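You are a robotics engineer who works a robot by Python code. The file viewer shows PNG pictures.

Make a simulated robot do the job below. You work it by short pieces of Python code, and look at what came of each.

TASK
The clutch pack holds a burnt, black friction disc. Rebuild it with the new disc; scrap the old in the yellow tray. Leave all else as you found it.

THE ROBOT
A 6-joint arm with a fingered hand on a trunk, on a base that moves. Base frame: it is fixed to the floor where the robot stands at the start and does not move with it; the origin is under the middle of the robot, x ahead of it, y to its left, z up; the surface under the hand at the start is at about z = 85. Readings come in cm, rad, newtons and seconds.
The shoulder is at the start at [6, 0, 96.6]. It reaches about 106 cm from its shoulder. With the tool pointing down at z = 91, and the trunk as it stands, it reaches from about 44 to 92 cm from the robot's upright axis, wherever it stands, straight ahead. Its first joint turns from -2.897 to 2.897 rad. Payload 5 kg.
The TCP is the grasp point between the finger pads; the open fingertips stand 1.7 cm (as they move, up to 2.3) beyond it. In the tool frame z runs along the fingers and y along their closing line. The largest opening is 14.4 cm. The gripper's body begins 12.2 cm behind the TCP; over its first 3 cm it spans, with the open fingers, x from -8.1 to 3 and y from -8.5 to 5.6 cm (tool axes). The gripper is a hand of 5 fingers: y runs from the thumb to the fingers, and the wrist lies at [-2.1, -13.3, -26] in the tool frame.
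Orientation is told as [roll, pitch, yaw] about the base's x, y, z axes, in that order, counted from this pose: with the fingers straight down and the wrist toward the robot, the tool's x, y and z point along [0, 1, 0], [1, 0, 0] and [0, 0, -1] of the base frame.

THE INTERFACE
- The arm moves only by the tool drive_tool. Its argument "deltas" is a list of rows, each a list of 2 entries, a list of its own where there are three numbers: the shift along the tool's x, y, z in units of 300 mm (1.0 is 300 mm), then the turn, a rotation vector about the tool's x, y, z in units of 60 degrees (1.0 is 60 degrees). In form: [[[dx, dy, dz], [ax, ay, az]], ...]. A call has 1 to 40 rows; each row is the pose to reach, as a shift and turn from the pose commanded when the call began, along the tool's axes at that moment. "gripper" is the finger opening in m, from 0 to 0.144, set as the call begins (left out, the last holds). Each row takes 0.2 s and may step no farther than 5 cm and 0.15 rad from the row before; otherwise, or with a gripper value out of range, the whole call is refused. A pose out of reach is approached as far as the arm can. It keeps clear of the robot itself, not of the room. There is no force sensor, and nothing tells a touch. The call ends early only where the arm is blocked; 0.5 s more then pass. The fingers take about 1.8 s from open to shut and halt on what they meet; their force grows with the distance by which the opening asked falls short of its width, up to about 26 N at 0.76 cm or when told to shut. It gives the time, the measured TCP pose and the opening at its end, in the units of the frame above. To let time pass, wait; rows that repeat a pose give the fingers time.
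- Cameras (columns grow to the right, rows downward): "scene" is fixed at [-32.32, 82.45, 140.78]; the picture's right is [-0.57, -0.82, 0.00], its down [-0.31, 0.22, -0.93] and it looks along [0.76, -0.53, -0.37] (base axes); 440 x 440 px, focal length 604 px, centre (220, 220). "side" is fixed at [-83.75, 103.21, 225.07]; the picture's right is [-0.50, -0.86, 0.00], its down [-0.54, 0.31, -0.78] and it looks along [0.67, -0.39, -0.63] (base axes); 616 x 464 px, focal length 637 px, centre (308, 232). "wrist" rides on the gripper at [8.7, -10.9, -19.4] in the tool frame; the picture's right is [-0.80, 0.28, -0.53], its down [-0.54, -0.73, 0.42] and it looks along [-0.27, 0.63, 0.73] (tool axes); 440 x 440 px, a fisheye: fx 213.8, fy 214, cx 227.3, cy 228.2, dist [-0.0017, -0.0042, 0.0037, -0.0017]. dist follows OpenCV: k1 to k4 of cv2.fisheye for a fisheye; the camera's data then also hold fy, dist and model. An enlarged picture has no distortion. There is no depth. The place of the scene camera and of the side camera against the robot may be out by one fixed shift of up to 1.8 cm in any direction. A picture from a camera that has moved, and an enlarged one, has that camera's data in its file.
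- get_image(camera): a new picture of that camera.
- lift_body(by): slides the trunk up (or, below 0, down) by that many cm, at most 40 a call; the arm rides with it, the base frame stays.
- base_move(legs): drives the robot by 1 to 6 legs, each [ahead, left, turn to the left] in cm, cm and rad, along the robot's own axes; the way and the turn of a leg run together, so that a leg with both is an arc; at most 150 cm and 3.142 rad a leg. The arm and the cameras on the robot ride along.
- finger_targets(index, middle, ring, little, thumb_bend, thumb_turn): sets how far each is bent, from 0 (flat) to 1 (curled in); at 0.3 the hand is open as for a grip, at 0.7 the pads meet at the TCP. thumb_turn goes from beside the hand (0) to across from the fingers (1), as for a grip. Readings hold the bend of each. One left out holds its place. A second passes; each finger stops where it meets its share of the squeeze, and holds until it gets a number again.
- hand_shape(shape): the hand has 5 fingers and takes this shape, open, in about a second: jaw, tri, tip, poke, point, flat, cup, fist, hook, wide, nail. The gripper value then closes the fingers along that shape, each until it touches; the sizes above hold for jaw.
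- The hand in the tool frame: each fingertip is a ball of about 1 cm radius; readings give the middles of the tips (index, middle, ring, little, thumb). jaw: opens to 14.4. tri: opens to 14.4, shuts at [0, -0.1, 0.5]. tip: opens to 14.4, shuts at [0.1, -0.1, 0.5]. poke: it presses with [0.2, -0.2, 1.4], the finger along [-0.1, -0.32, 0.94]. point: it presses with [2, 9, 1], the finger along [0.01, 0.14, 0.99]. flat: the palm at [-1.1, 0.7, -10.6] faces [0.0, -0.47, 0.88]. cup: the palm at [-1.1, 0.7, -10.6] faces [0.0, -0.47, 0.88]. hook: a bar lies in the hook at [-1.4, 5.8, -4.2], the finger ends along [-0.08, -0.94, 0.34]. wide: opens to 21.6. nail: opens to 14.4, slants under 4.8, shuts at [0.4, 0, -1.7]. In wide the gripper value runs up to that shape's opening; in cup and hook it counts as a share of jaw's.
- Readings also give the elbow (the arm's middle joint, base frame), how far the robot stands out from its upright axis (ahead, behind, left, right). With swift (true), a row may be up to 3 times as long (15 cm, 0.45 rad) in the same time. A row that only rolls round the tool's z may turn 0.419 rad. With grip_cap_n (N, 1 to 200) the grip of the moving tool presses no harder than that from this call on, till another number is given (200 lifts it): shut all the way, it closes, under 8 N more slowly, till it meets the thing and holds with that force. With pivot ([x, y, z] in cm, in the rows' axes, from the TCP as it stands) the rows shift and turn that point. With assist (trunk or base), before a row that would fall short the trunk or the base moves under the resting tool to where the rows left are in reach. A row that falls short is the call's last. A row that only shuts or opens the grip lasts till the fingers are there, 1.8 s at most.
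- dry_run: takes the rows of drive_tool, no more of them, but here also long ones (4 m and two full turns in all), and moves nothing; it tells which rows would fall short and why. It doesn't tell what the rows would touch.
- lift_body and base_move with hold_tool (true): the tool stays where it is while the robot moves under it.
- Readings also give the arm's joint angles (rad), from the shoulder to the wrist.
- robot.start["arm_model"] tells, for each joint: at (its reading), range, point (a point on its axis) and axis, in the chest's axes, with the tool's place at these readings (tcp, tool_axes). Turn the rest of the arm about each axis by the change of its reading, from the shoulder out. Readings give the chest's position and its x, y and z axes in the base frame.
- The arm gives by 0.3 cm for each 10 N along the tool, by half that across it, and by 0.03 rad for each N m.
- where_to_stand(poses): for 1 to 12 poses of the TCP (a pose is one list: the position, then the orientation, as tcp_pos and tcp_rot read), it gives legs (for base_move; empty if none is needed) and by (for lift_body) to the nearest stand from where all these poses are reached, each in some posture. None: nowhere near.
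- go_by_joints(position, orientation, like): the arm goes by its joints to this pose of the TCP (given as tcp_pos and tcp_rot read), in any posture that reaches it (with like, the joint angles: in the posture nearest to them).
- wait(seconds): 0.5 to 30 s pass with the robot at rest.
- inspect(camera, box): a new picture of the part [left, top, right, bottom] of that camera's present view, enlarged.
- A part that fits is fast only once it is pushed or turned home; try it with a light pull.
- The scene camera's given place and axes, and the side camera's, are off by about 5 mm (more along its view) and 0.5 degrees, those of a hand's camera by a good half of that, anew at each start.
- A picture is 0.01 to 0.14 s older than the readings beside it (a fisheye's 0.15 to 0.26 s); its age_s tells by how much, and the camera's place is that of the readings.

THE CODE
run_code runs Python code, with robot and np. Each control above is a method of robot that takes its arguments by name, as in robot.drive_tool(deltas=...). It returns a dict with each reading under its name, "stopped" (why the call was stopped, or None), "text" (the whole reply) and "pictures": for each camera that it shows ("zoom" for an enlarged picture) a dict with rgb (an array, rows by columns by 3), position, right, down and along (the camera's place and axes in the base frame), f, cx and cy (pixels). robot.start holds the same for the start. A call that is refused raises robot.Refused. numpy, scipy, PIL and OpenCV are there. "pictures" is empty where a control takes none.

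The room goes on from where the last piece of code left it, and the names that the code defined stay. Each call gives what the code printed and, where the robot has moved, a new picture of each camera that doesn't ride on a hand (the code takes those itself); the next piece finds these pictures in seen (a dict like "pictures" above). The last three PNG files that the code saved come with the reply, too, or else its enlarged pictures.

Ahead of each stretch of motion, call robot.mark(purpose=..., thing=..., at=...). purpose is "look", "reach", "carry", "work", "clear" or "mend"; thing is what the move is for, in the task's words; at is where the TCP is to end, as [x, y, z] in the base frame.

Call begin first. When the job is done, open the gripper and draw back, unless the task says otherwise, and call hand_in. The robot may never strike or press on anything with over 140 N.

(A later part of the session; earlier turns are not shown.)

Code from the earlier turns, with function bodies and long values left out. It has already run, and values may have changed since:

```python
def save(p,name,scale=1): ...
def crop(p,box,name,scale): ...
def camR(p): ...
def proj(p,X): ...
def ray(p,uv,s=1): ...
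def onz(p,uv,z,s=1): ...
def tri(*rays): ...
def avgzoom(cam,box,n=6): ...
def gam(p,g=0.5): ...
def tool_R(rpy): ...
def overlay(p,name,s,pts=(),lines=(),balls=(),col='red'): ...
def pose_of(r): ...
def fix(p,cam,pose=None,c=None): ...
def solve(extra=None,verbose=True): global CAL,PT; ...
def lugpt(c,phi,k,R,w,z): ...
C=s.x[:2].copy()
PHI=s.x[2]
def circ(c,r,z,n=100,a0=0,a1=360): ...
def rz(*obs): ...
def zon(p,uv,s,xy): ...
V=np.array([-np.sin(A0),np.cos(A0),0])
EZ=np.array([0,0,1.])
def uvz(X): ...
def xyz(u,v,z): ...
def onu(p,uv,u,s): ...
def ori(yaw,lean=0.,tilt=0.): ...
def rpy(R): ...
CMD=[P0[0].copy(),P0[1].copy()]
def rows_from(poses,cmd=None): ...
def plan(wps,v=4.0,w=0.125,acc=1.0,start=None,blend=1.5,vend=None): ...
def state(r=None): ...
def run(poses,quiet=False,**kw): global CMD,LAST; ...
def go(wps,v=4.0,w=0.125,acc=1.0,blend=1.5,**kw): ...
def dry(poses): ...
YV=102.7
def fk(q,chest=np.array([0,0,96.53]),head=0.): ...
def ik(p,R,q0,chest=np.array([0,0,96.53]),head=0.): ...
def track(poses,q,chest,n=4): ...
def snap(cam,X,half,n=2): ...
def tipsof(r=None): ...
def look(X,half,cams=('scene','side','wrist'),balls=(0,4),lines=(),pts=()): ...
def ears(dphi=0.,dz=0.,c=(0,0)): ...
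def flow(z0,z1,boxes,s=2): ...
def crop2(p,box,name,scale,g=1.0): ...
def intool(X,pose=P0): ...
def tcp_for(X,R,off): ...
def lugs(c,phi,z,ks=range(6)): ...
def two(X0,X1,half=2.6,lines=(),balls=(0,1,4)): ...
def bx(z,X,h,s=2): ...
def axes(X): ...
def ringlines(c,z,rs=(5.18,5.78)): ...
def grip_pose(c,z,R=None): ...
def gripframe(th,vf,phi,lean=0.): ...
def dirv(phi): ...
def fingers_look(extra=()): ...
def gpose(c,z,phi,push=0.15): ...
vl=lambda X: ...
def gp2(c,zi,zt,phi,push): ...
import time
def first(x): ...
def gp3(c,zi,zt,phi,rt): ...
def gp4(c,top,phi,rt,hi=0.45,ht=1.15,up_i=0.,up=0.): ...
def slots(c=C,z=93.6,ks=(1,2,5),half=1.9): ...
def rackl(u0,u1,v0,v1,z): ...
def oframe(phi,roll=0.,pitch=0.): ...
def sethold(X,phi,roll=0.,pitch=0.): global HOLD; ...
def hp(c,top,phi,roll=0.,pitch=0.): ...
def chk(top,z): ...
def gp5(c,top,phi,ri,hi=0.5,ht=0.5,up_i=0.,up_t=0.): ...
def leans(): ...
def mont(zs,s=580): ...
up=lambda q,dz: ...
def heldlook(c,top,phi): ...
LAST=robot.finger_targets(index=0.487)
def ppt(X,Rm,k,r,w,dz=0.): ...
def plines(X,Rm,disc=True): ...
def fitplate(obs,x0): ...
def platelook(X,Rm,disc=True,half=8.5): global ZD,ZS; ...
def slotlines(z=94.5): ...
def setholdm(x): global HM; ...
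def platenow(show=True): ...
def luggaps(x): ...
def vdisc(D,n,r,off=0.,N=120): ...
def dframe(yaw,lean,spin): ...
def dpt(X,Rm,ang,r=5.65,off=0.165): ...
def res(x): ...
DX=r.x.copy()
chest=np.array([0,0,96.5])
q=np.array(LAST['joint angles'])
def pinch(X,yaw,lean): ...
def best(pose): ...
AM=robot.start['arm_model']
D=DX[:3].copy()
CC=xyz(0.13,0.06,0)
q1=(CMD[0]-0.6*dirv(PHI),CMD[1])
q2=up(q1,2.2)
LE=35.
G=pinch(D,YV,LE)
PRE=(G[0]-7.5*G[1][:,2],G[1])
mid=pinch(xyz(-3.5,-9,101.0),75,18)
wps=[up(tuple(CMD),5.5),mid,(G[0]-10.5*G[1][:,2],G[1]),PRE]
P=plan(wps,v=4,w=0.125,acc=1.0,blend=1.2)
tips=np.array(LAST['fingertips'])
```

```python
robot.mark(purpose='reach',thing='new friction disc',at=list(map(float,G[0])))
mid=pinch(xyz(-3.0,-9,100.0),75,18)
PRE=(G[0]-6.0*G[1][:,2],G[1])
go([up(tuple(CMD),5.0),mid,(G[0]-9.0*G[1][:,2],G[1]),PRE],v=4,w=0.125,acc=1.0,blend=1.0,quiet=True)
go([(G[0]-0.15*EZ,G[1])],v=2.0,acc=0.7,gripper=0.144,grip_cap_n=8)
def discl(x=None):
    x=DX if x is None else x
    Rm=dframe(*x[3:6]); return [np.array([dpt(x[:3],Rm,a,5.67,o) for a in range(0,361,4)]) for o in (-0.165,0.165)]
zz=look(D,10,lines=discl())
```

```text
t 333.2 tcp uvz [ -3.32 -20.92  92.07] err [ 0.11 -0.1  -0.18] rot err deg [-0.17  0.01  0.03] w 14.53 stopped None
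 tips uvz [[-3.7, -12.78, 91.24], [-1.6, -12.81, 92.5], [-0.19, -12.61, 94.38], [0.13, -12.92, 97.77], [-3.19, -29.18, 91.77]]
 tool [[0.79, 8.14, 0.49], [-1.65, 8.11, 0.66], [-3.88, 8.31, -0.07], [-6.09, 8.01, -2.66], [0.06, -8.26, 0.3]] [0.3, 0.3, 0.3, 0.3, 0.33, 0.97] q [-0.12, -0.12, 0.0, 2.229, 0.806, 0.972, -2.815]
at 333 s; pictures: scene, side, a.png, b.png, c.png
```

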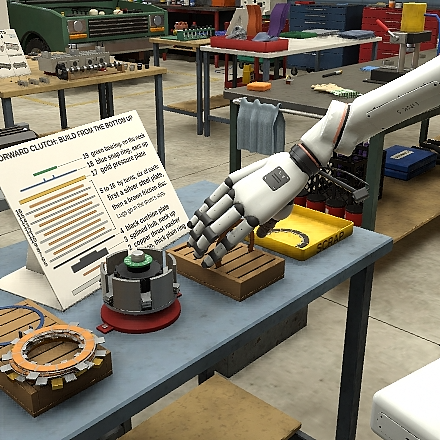

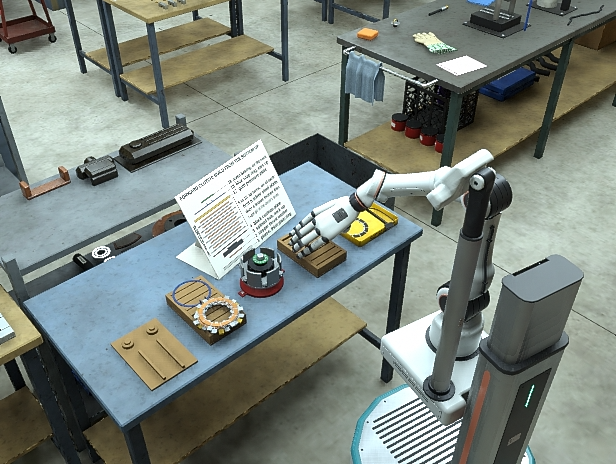

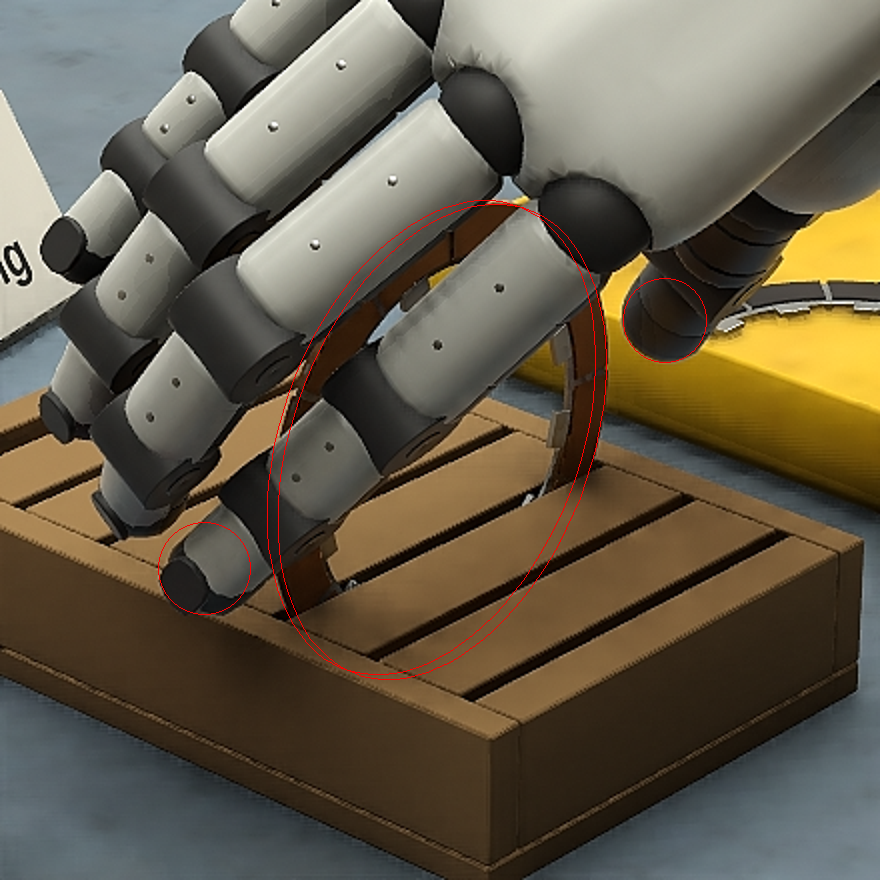

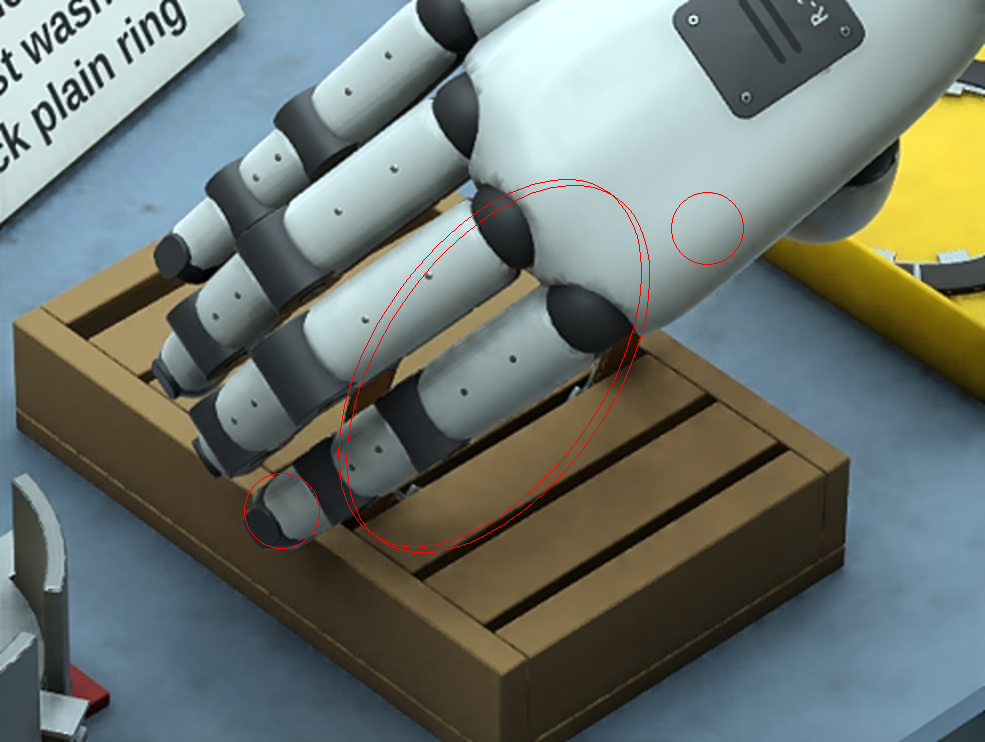

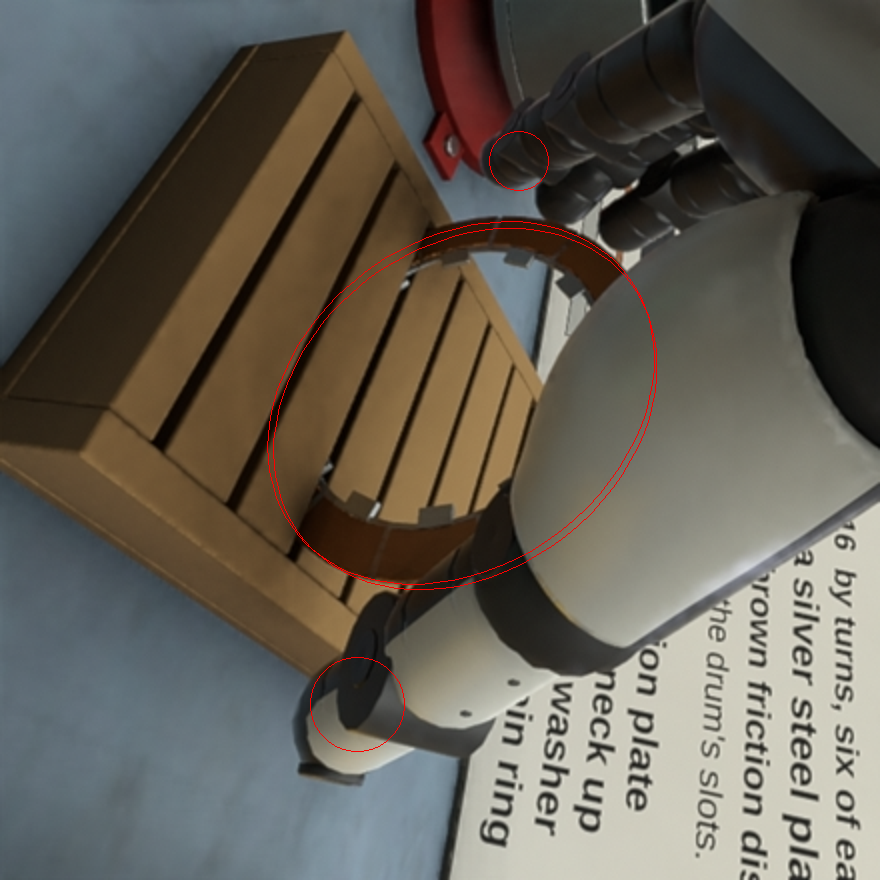

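```python
LAST=robot.finger_targets(index=0.365,thumb_bend=0.385)
state()
LAST=robot.wait(seconds=0.5); T=state()
zz=look(D,10,lines=discl())
```

```text
t 334.3 tcp uvz [ -3.32 -20.96  92.03] err [ 0.11 -0.05 -0.14] rot err deg [-0.17  0.01  0.03] w 13.49 stopped None
 tips uvz [[-3.77, -13.01, 91.11], [-1.6, -12.85, 92.46], [-0.19, -12.65, 94.34], [0.13, -12.96, 97.73], [-3.27, -27.98, 91.45]]
 tool [[0.9, 7.95, 0.52], [-1.65, 8.11, 0.66], [-3.88, 8.31, -0.07], [-6.09, 8.01, -2.66], [0.29, -7.02, 0.48]] [0.32, 0.3, 0.3, 0.3, 0.39, 0.97] q [-0.12, -0.12, 0.0, 2.229, 0.808, 0.972, -2.819]
t 334.8 tcp uvz [ -3.32 -20.96  92.03] err [ 0.11 -0.05 -0.14] rot err deg [-0.17  0.01  0.03] w 13.55 stopped None
 tips uvz [[-3.77, -13.01, 91.11], [-1.6, -12.85, 92.46], [-0.19, -12.65, 94.34], [0.13, -12.96, 97.73], [-3.26, -28.18, 91.37]]
 tool [[0.9, 7.95, 0.52], [-1.65, 8.11, 0.66], [-3.88, 8.31, -0.07], [-6.09, 8.01, -2.66], [0.32, -7.22, 0.55]] [0.32, 0.3, 0.3, 0.3, 0.38, 0.97] q [-0.12, -0.12, 0.0, 2.229, 0.808, 0.972, -2.819]
at 335 s; pictures: scene, side, a.png, b.png, c.png
```

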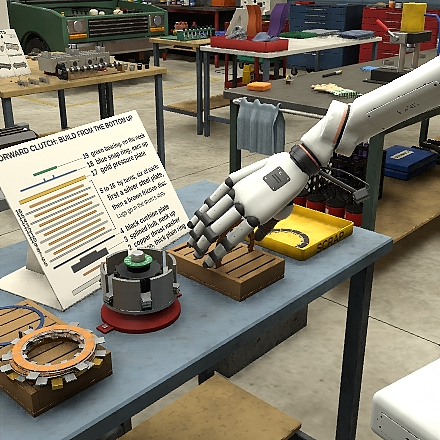

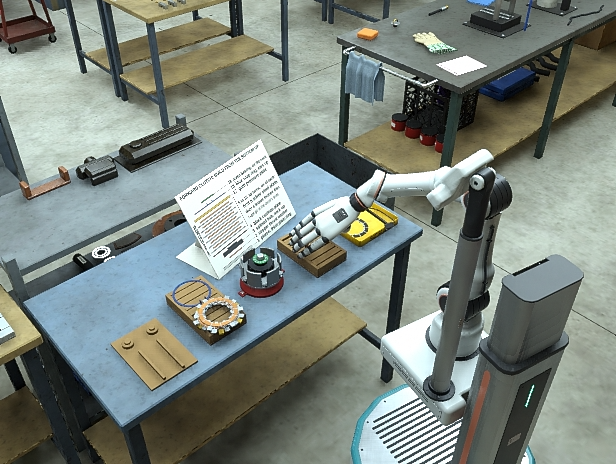

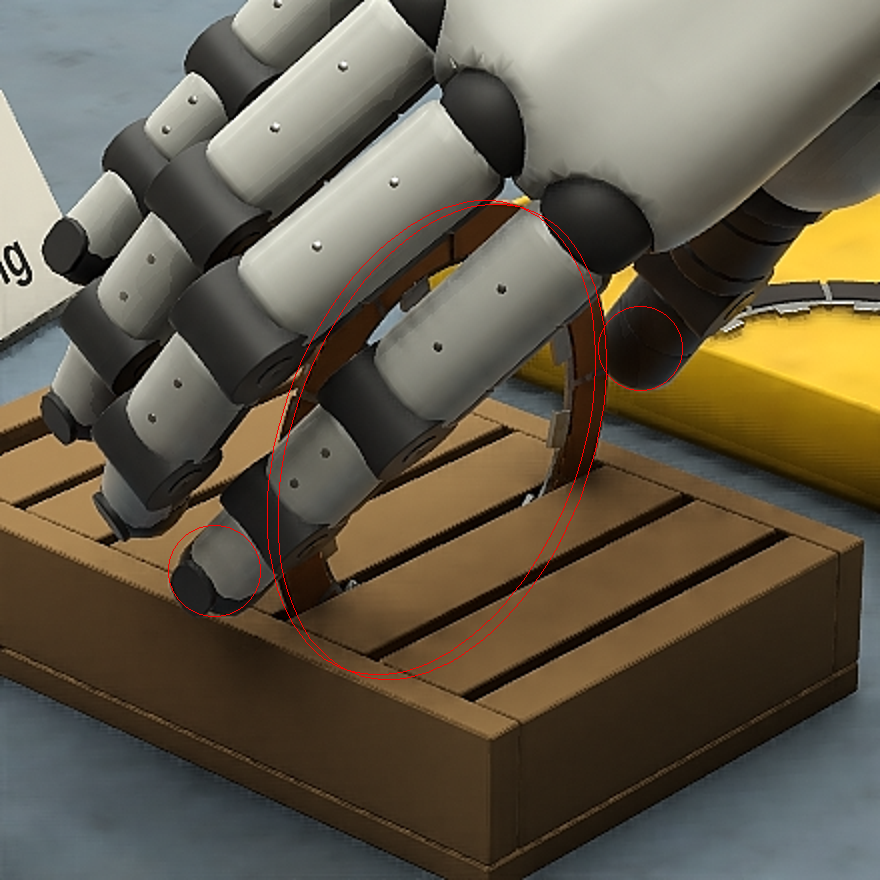

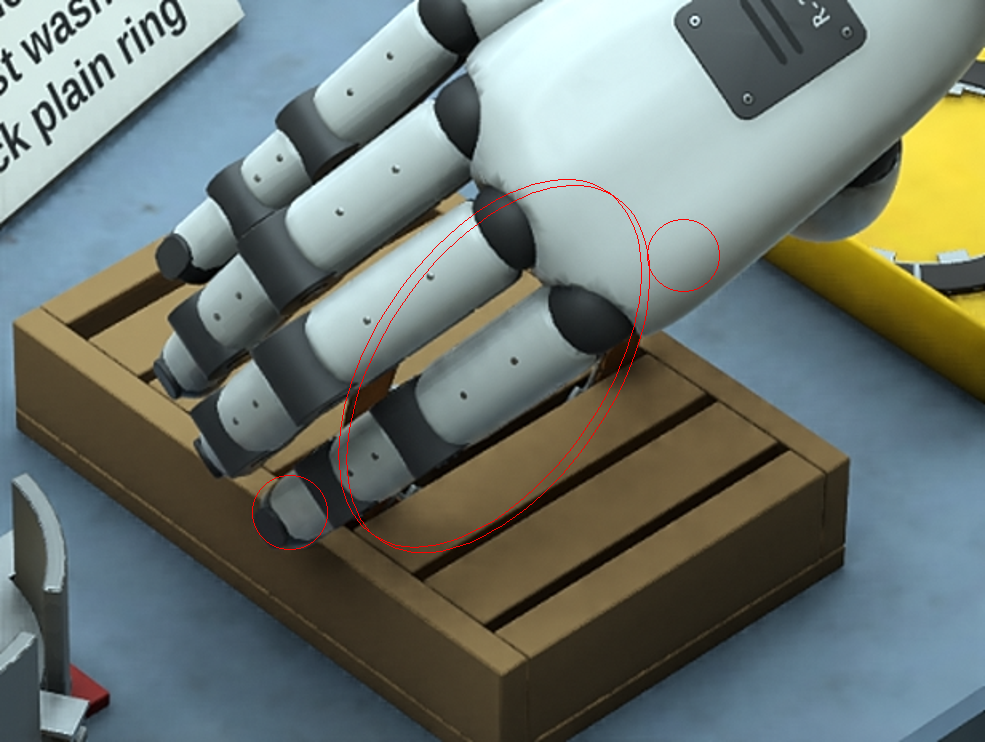

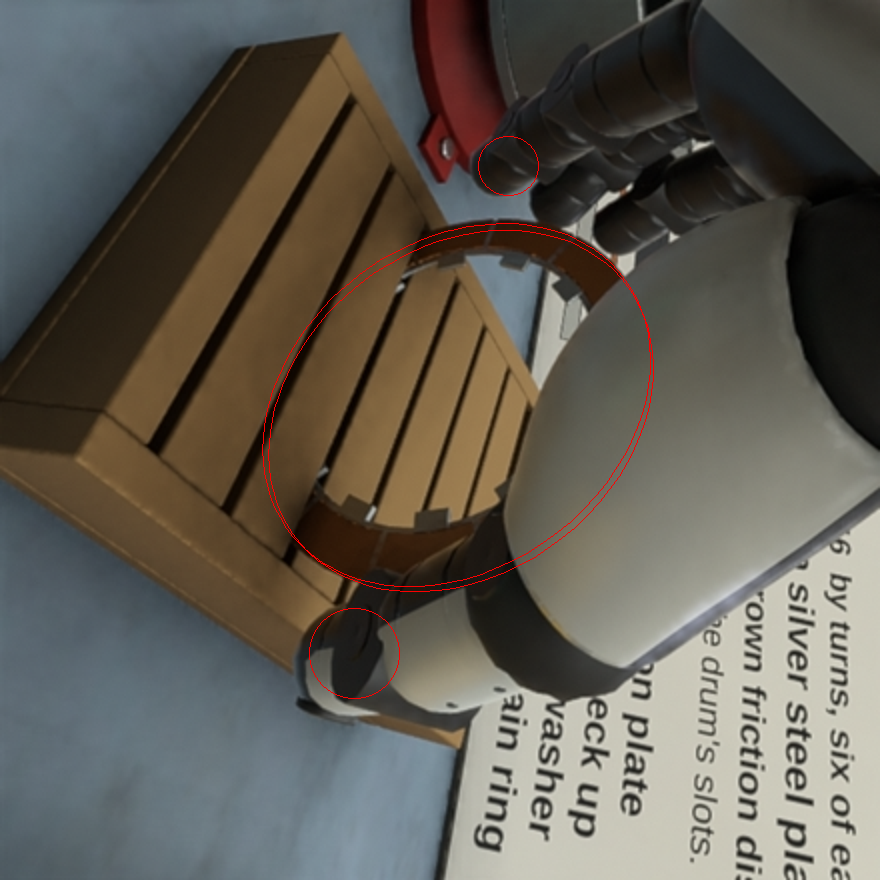

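```python
def pinchpose(X,ti,tt,yaw,lean):
    "hand pose that puts the line from thumb tip tt to index tip ti level along yaw, its middle at X"
    ti=np.array(ti,float); tt=np.array(tt,float); ey=(ti-tt)/np.linalg.norm(ti-tt); ex=np.array([1.,0,0]); ex-=ey*(ex@ey); ex/=np.linalg.norm(ex)
    R=ori(yaw,lean)@np.array([ex,ey,np.cross(ex,ey)]); return X-R@((ti+tt)/2),R
def aim(q):
    "command that takes the arm's present error into account"
    p,R=pose_of(LAST); return q[0]+(CMD[0]-p),q[1]
G=pinchpose(D,[0.9,6.65,0.85],[0.4,-6.65,0.65],YV,LE)
go([aim(G)],v=0.5,acc=0.4,grip_cap_n=14)
LAST=robot.finger_targets(index=0.40)
T=state()
```

```text
t 335.7 tcp uvz [ -3.22 -21.16  92.44] err [ 0.14  0.05 -0.22] rot err deg [ 0.05 -0.1   0.07] w 13.0 stopped None
 tips uvz [[-3.5, -13.8, 91.73], [-1.31, -13.1, 93.11], [0.1, -13.0, 94.99], [0.42, -13.41, 98.37], [-3.3, -28.09, 91.58]]
 tool [[0.91, 7.32, 0.53], [-1.65, 8.11, 0.66], [-3.88, 8.31, -0.07], [-6.09, 8.01, -2.66], [0.3, -6.96, 0.56]] [0.34, 0.3, 0.3, 0.3, 0.39, 0.97] q [-0.105, -0.124, 0.0, 2.232, 0.834, 0.984, -2.824]
t 337.0 tcp uvz [ -3.21 -21.17  92.44] err [ 0.13  0.06 -0.22] rot err deg [ 0.05 -0.1  -0.04] w 12.41 stopped None
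 tips uvz [[-3.5, -14.23, 91.57], [-1.32, -13.11, 93.11], [0.09, -13.0, 94.99], [0.41, -13.42, 98.37], [-3.27, -28.1, 91.58]]
 tool [[0.98, 6.9, 0.66], [-1.65, 8.11, 0.66], [-3.88, 8.31, -0.07], [-6.09, 8.01, -2.66], [0.3, -6.96, 0.56]] [0.37, 0.3, 0.3, 0.3, 0.39, 0.97] q [-0.105, -0.124, 0.0, 2.232, 0.834, 0.983, -2.824]
at 337 s; pictures: scene, side
```

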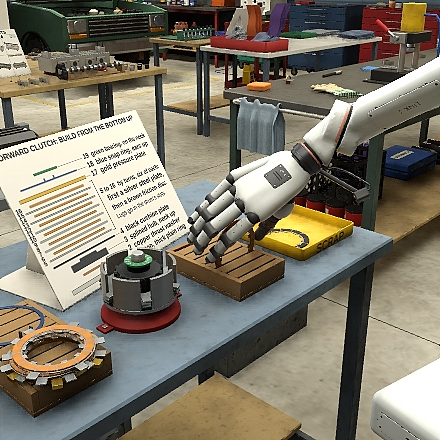

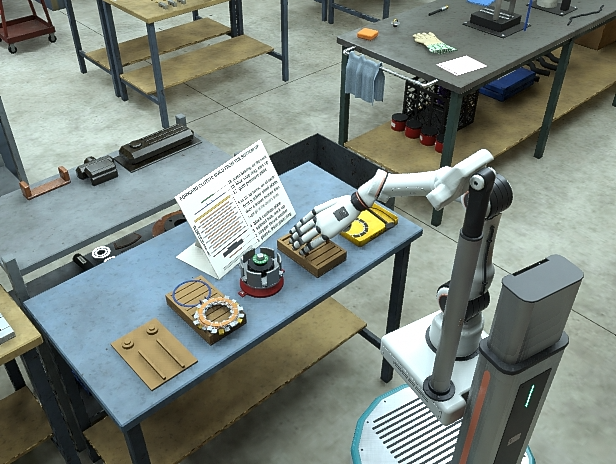

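```python
G=pinchpose(D,[0.98,6.65,0.70],[0.33,-6.65,0.60],YV,LE)
go([aim(G)],v=0.4,acc=0.4)
T=tipsof()
za=snap('scene',T[0],2.6); overlay(za,'a.png',2,balls=[(T[0],1)],lines=discl())
zb=snap('scene',T[4],2.6); overlay(zb,'b.png',2,balls=[(T[4],1)],lines=discl())
zc=snap('wrist',D,9); overlay(zc,'c.png',2,balls=[(T[0],1),(T[4],1)],lines=discl())
```

```text
t 337.7 tcp uvz [ -3.12 -20.98  92.22] err [ 0.12 -0.   -0.17] rot err deg [ 0.23 -0.15  0.04] w 12.18 stopped None
 tips uvz [[-3.27, -14.25, 91.42], [-1.11, -12.95, 92.86], [0.31, -12.86, 94.74], [0.63, -13.27, 98.12], [-3.29, -27.92, 91.38]]
 tool [[0.89, 6.7, 0.6], [-1.65, 8.11, 0.66], [-3.88, 8.31, -0.07], [-6.09, 8.01, -2.66], [0.3, -6.96, 0.56]] [0.38, 0.3, 0.3, 0.3, 0.38, 0.97] q [-0.117, -0.124, 0.0, 2.238, 0.846, 0.956, -2.805]
at 338 s; pictures: scene, side, a.png, b.png, c.png
```

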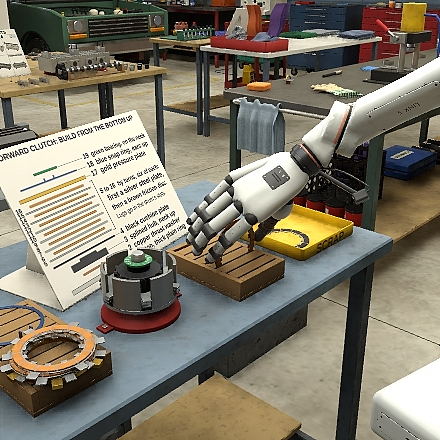

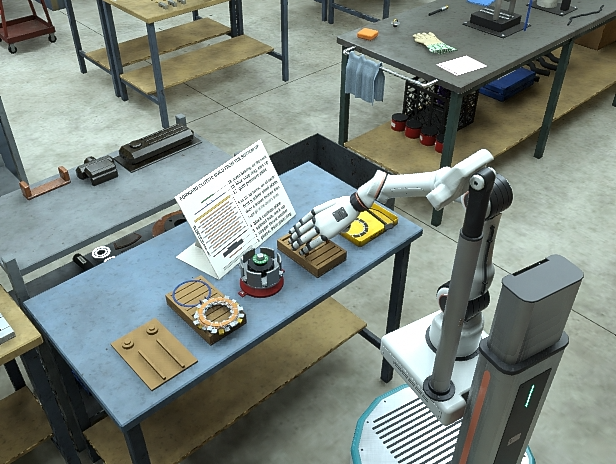

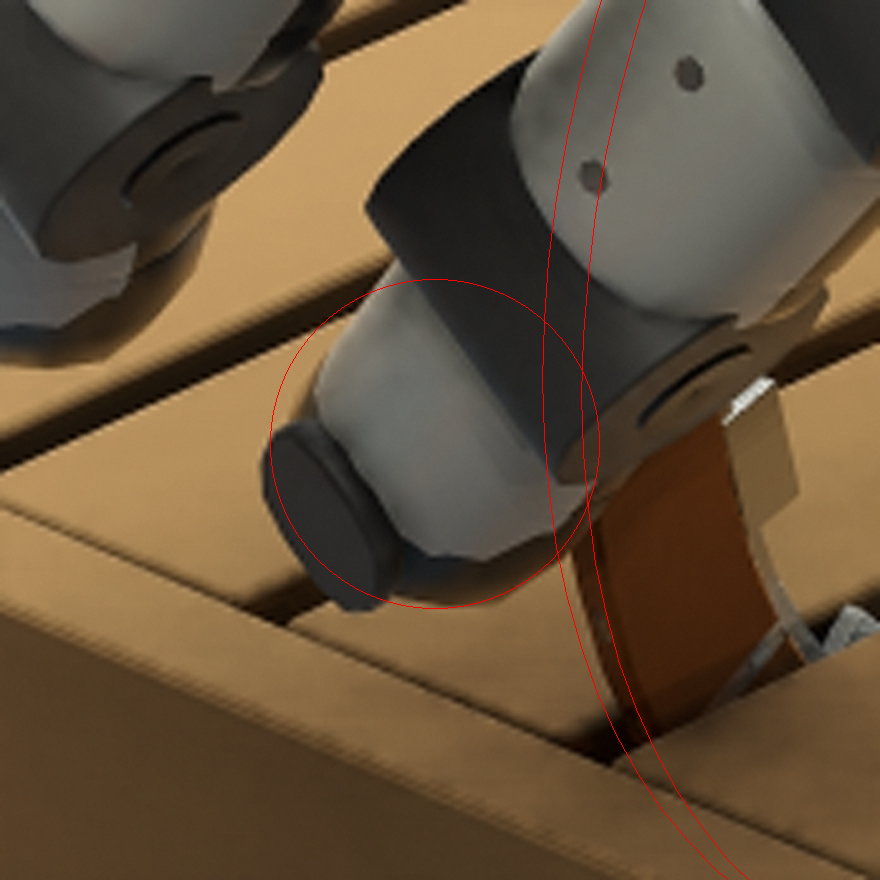

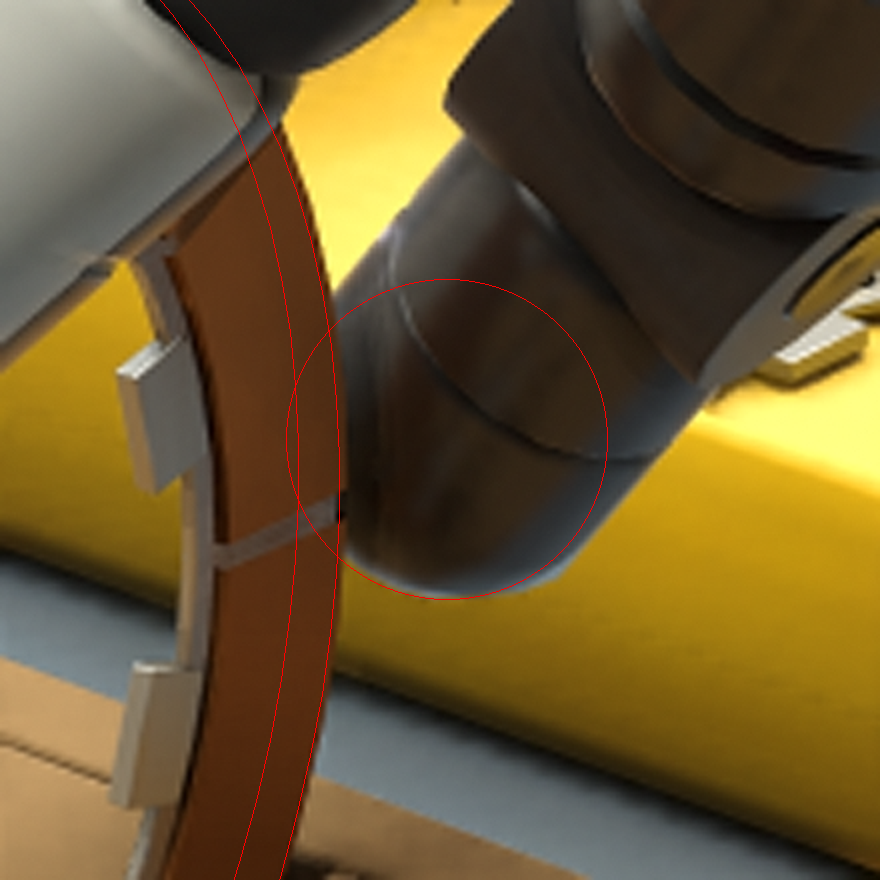

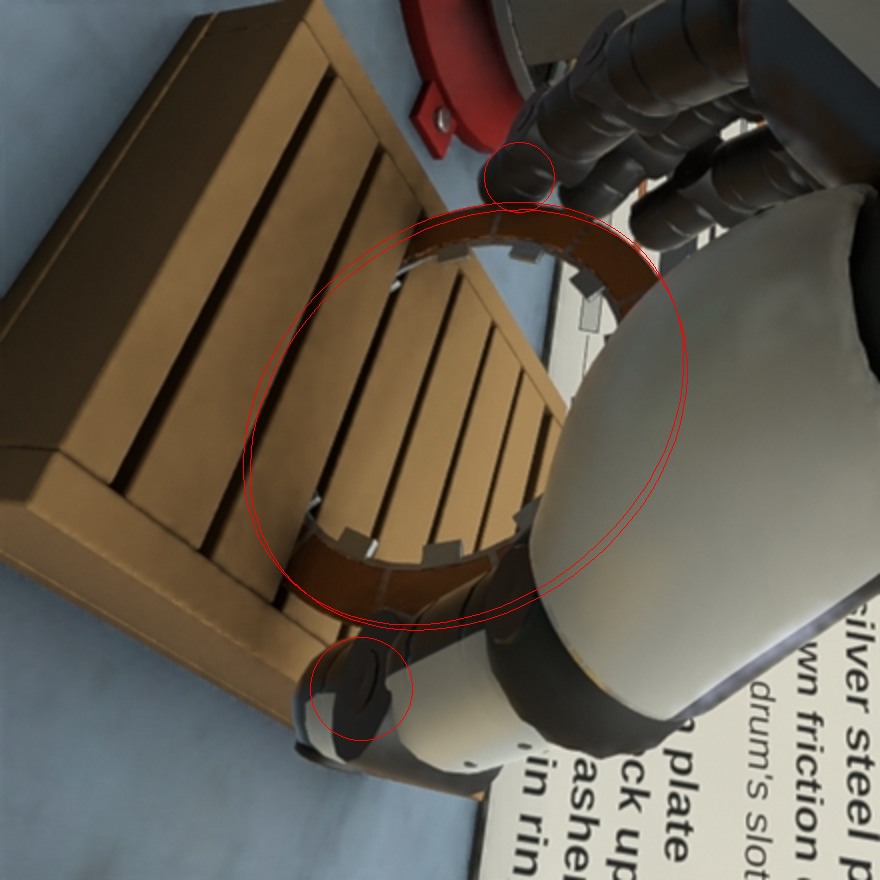

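```python
LAST=robot.finger_targets(index=0.44,thumb_bend=0.44)
state()
snap('scene',D,3,n=1); time.sleep(1)
LAST=robot.wait(seconds=0.5); T=state()
za=snap('scene',T[0],2.6); overlay(za,'a.png',2,balls=[(T[0],1)],lines=discl())
zb=snap('scene',T[4],2.6); overlay(zb,'b.png',2,balls=[(T[4],1)],lines=discl())
zc=snap('wrist',D,9); overlay(zc,'c.png',2,balls=[(T[0],1),(T[4],1)],lines=discl())
```

```text
t 339.1 tcp uvz [ -3.1  -21.03  92.26] err [ 0.1   0.04 -0.21] rot err deg [ 0.23 -0.15  0.04] w 11.44 stopped None
 tips uvz [[-3.25, -14.29, 91.46], [-1.09, -13.0, 92.9], [0.33, -12.91, 94.78], [0.65, -13.32, 98.16], [-3.34, -27.2, 91.46]]
 tool [[0.89, 6.7, 0.6], [-1.65, 8.11, 0.66], [-3.88, 8.31, -0.07], [-6.09, 8.01, -2.66], [0.37, -6.2, 0.49]] [0.38, 0.3, 0.3, 0.3, 0.45, 0.97] q [-0.115, -0.124, 0.0, 2.236, 0.846, 0.96, -2.806]
t 339.6 tcp uvz [ -3.1  -21.03  92.26] err [ 0.1   0.04 -0.21] rot err deg [ 0.23 -0.15  0.04] w 11.44 stopped None
 tips uvz [[-3.25, -14.29, 91.46], [-1.09, -13.0, 92.9], [0.33, -12.91, 94.78], [0.65, -13.32, 98.16], [-3.34, -27.2, 91.46]]
 tool [[0.89, 6.7, 0.6], [-1.65, 8.11, 0.66], [-3.88, 8.31, -0.07], [-6.09, 8.01, -2.66], [0.37, -6.2, 0.49]] [0.38, 0.3, 0.3, 0.3, 0.45, 0.97] q [-0.115, -0.124, 0.0, 2.238, 0.846, 0.96, -2.806]
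at 340 s; pictures: scene, side, a.png, b.png, c.png
```

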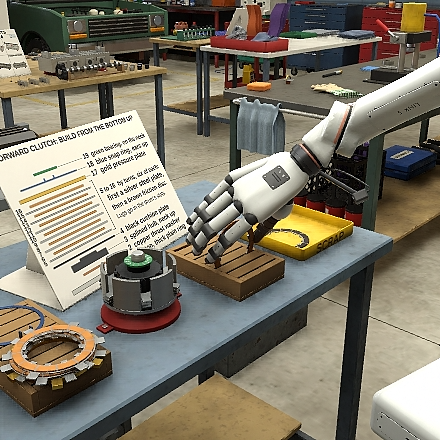

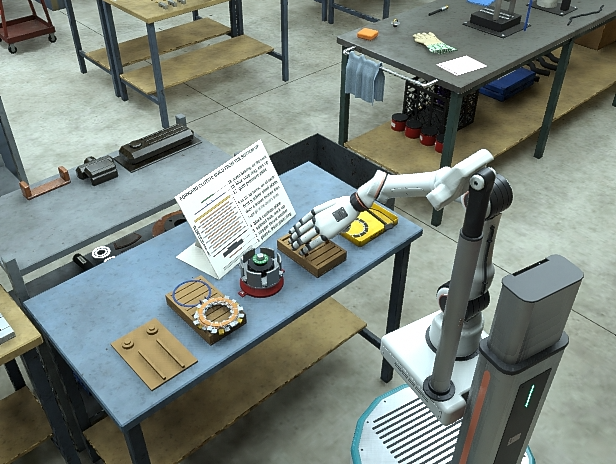

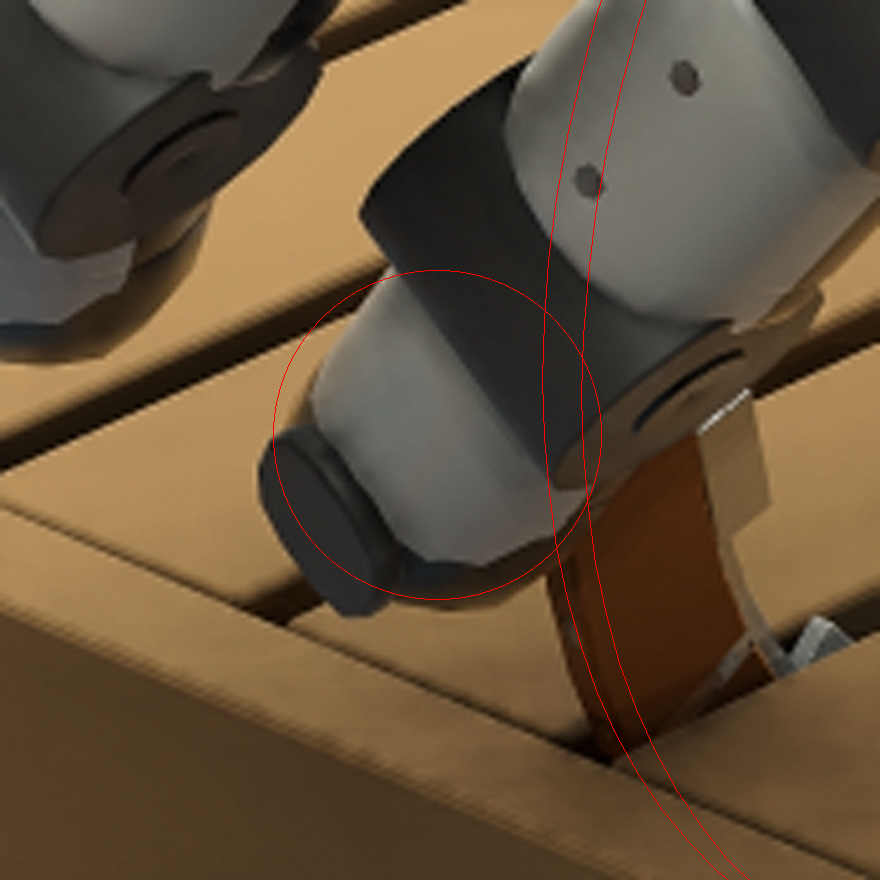

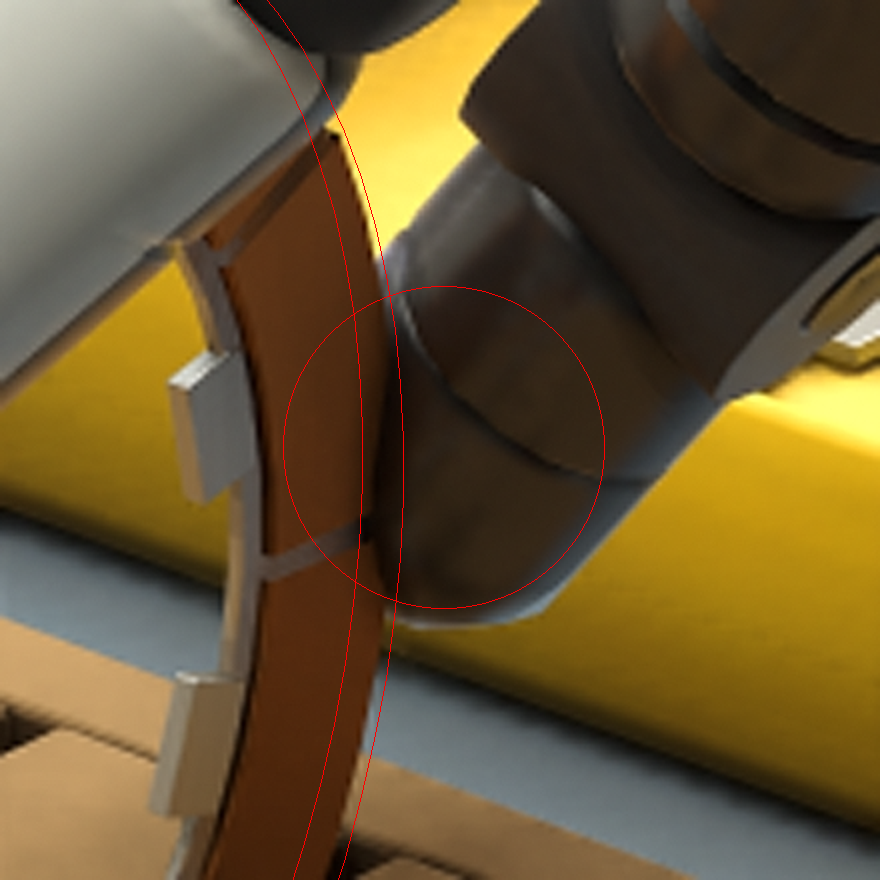

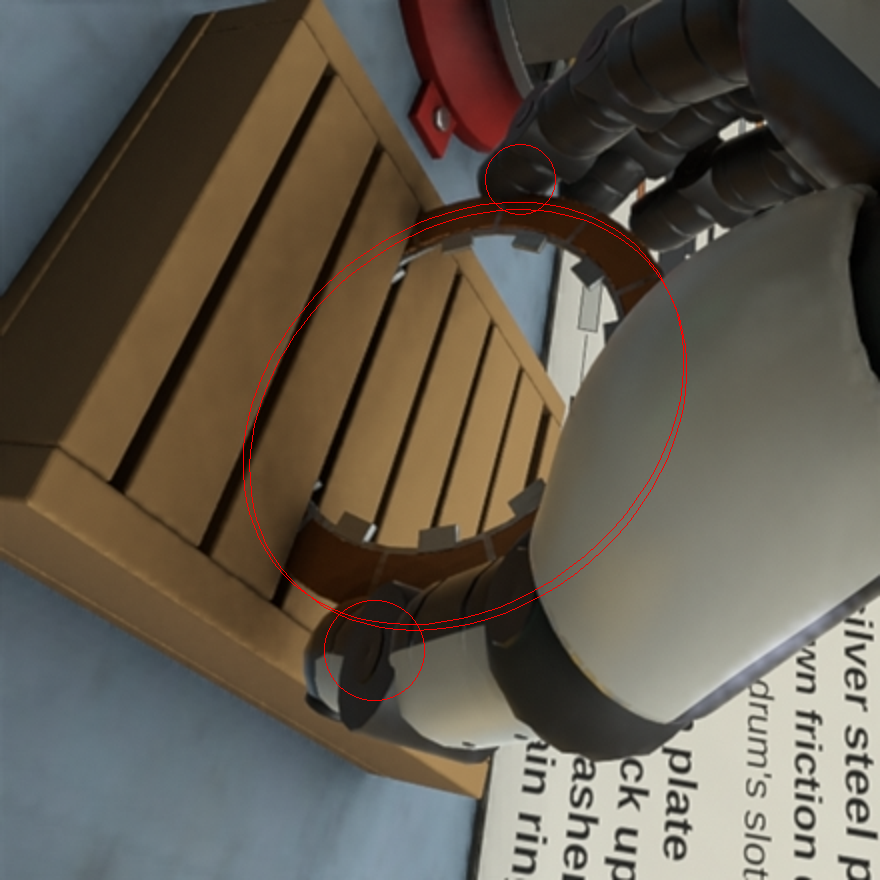

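```python
robot.mark(purpose='carry',thing='new friction disc',at=list(map(float,np.r_[C[:2],95.5])))
p0,R0_=pose_of(LAST)
go([up(tuple(CMD),3.6)+(1.0,),up(tuple(CMD),6.5)+(1.6,)],v=1.6,acc=0.5,blend=0.2)
p1,R1_=pose_of(LAST)
x=DX.copy(); x[:3]=x[:3]+p1-p0+0.15*V
zz=look(x[:3],9,lines=discl(x))
```

```text
t 342.2 tcp uvz [ -2.97 -21.06  98.64] err [-0.03  0.07 -0.09] rot err deg [ 0.23 -0.15  0.04] w 11.44 stopped None
 tips uvz [[-3.13, -14.32, 97.84], [-0.96, -13.03, 99.28], [0.46, -12.93, 101.16], [0.78, -13.35, 104.54], [-3.21, -27.23, 97.84]]
 tool [[0.89, 6.7, 0.6], [-1.65, 8.11, 0.66], [-3.88, 8.31, -0.07], [-6.09, 8.01, -2.66], [0.37, -6.2, 0.49]] [0.38, 0.3, 0.3, 0.3, 0.44, 0.97] q [-0.113, -0.192, 0.0, 2.138, 0.691, 1.063, -2.648]
at 342 s; pictures: scene, side, a.png, b.png, c.png
```

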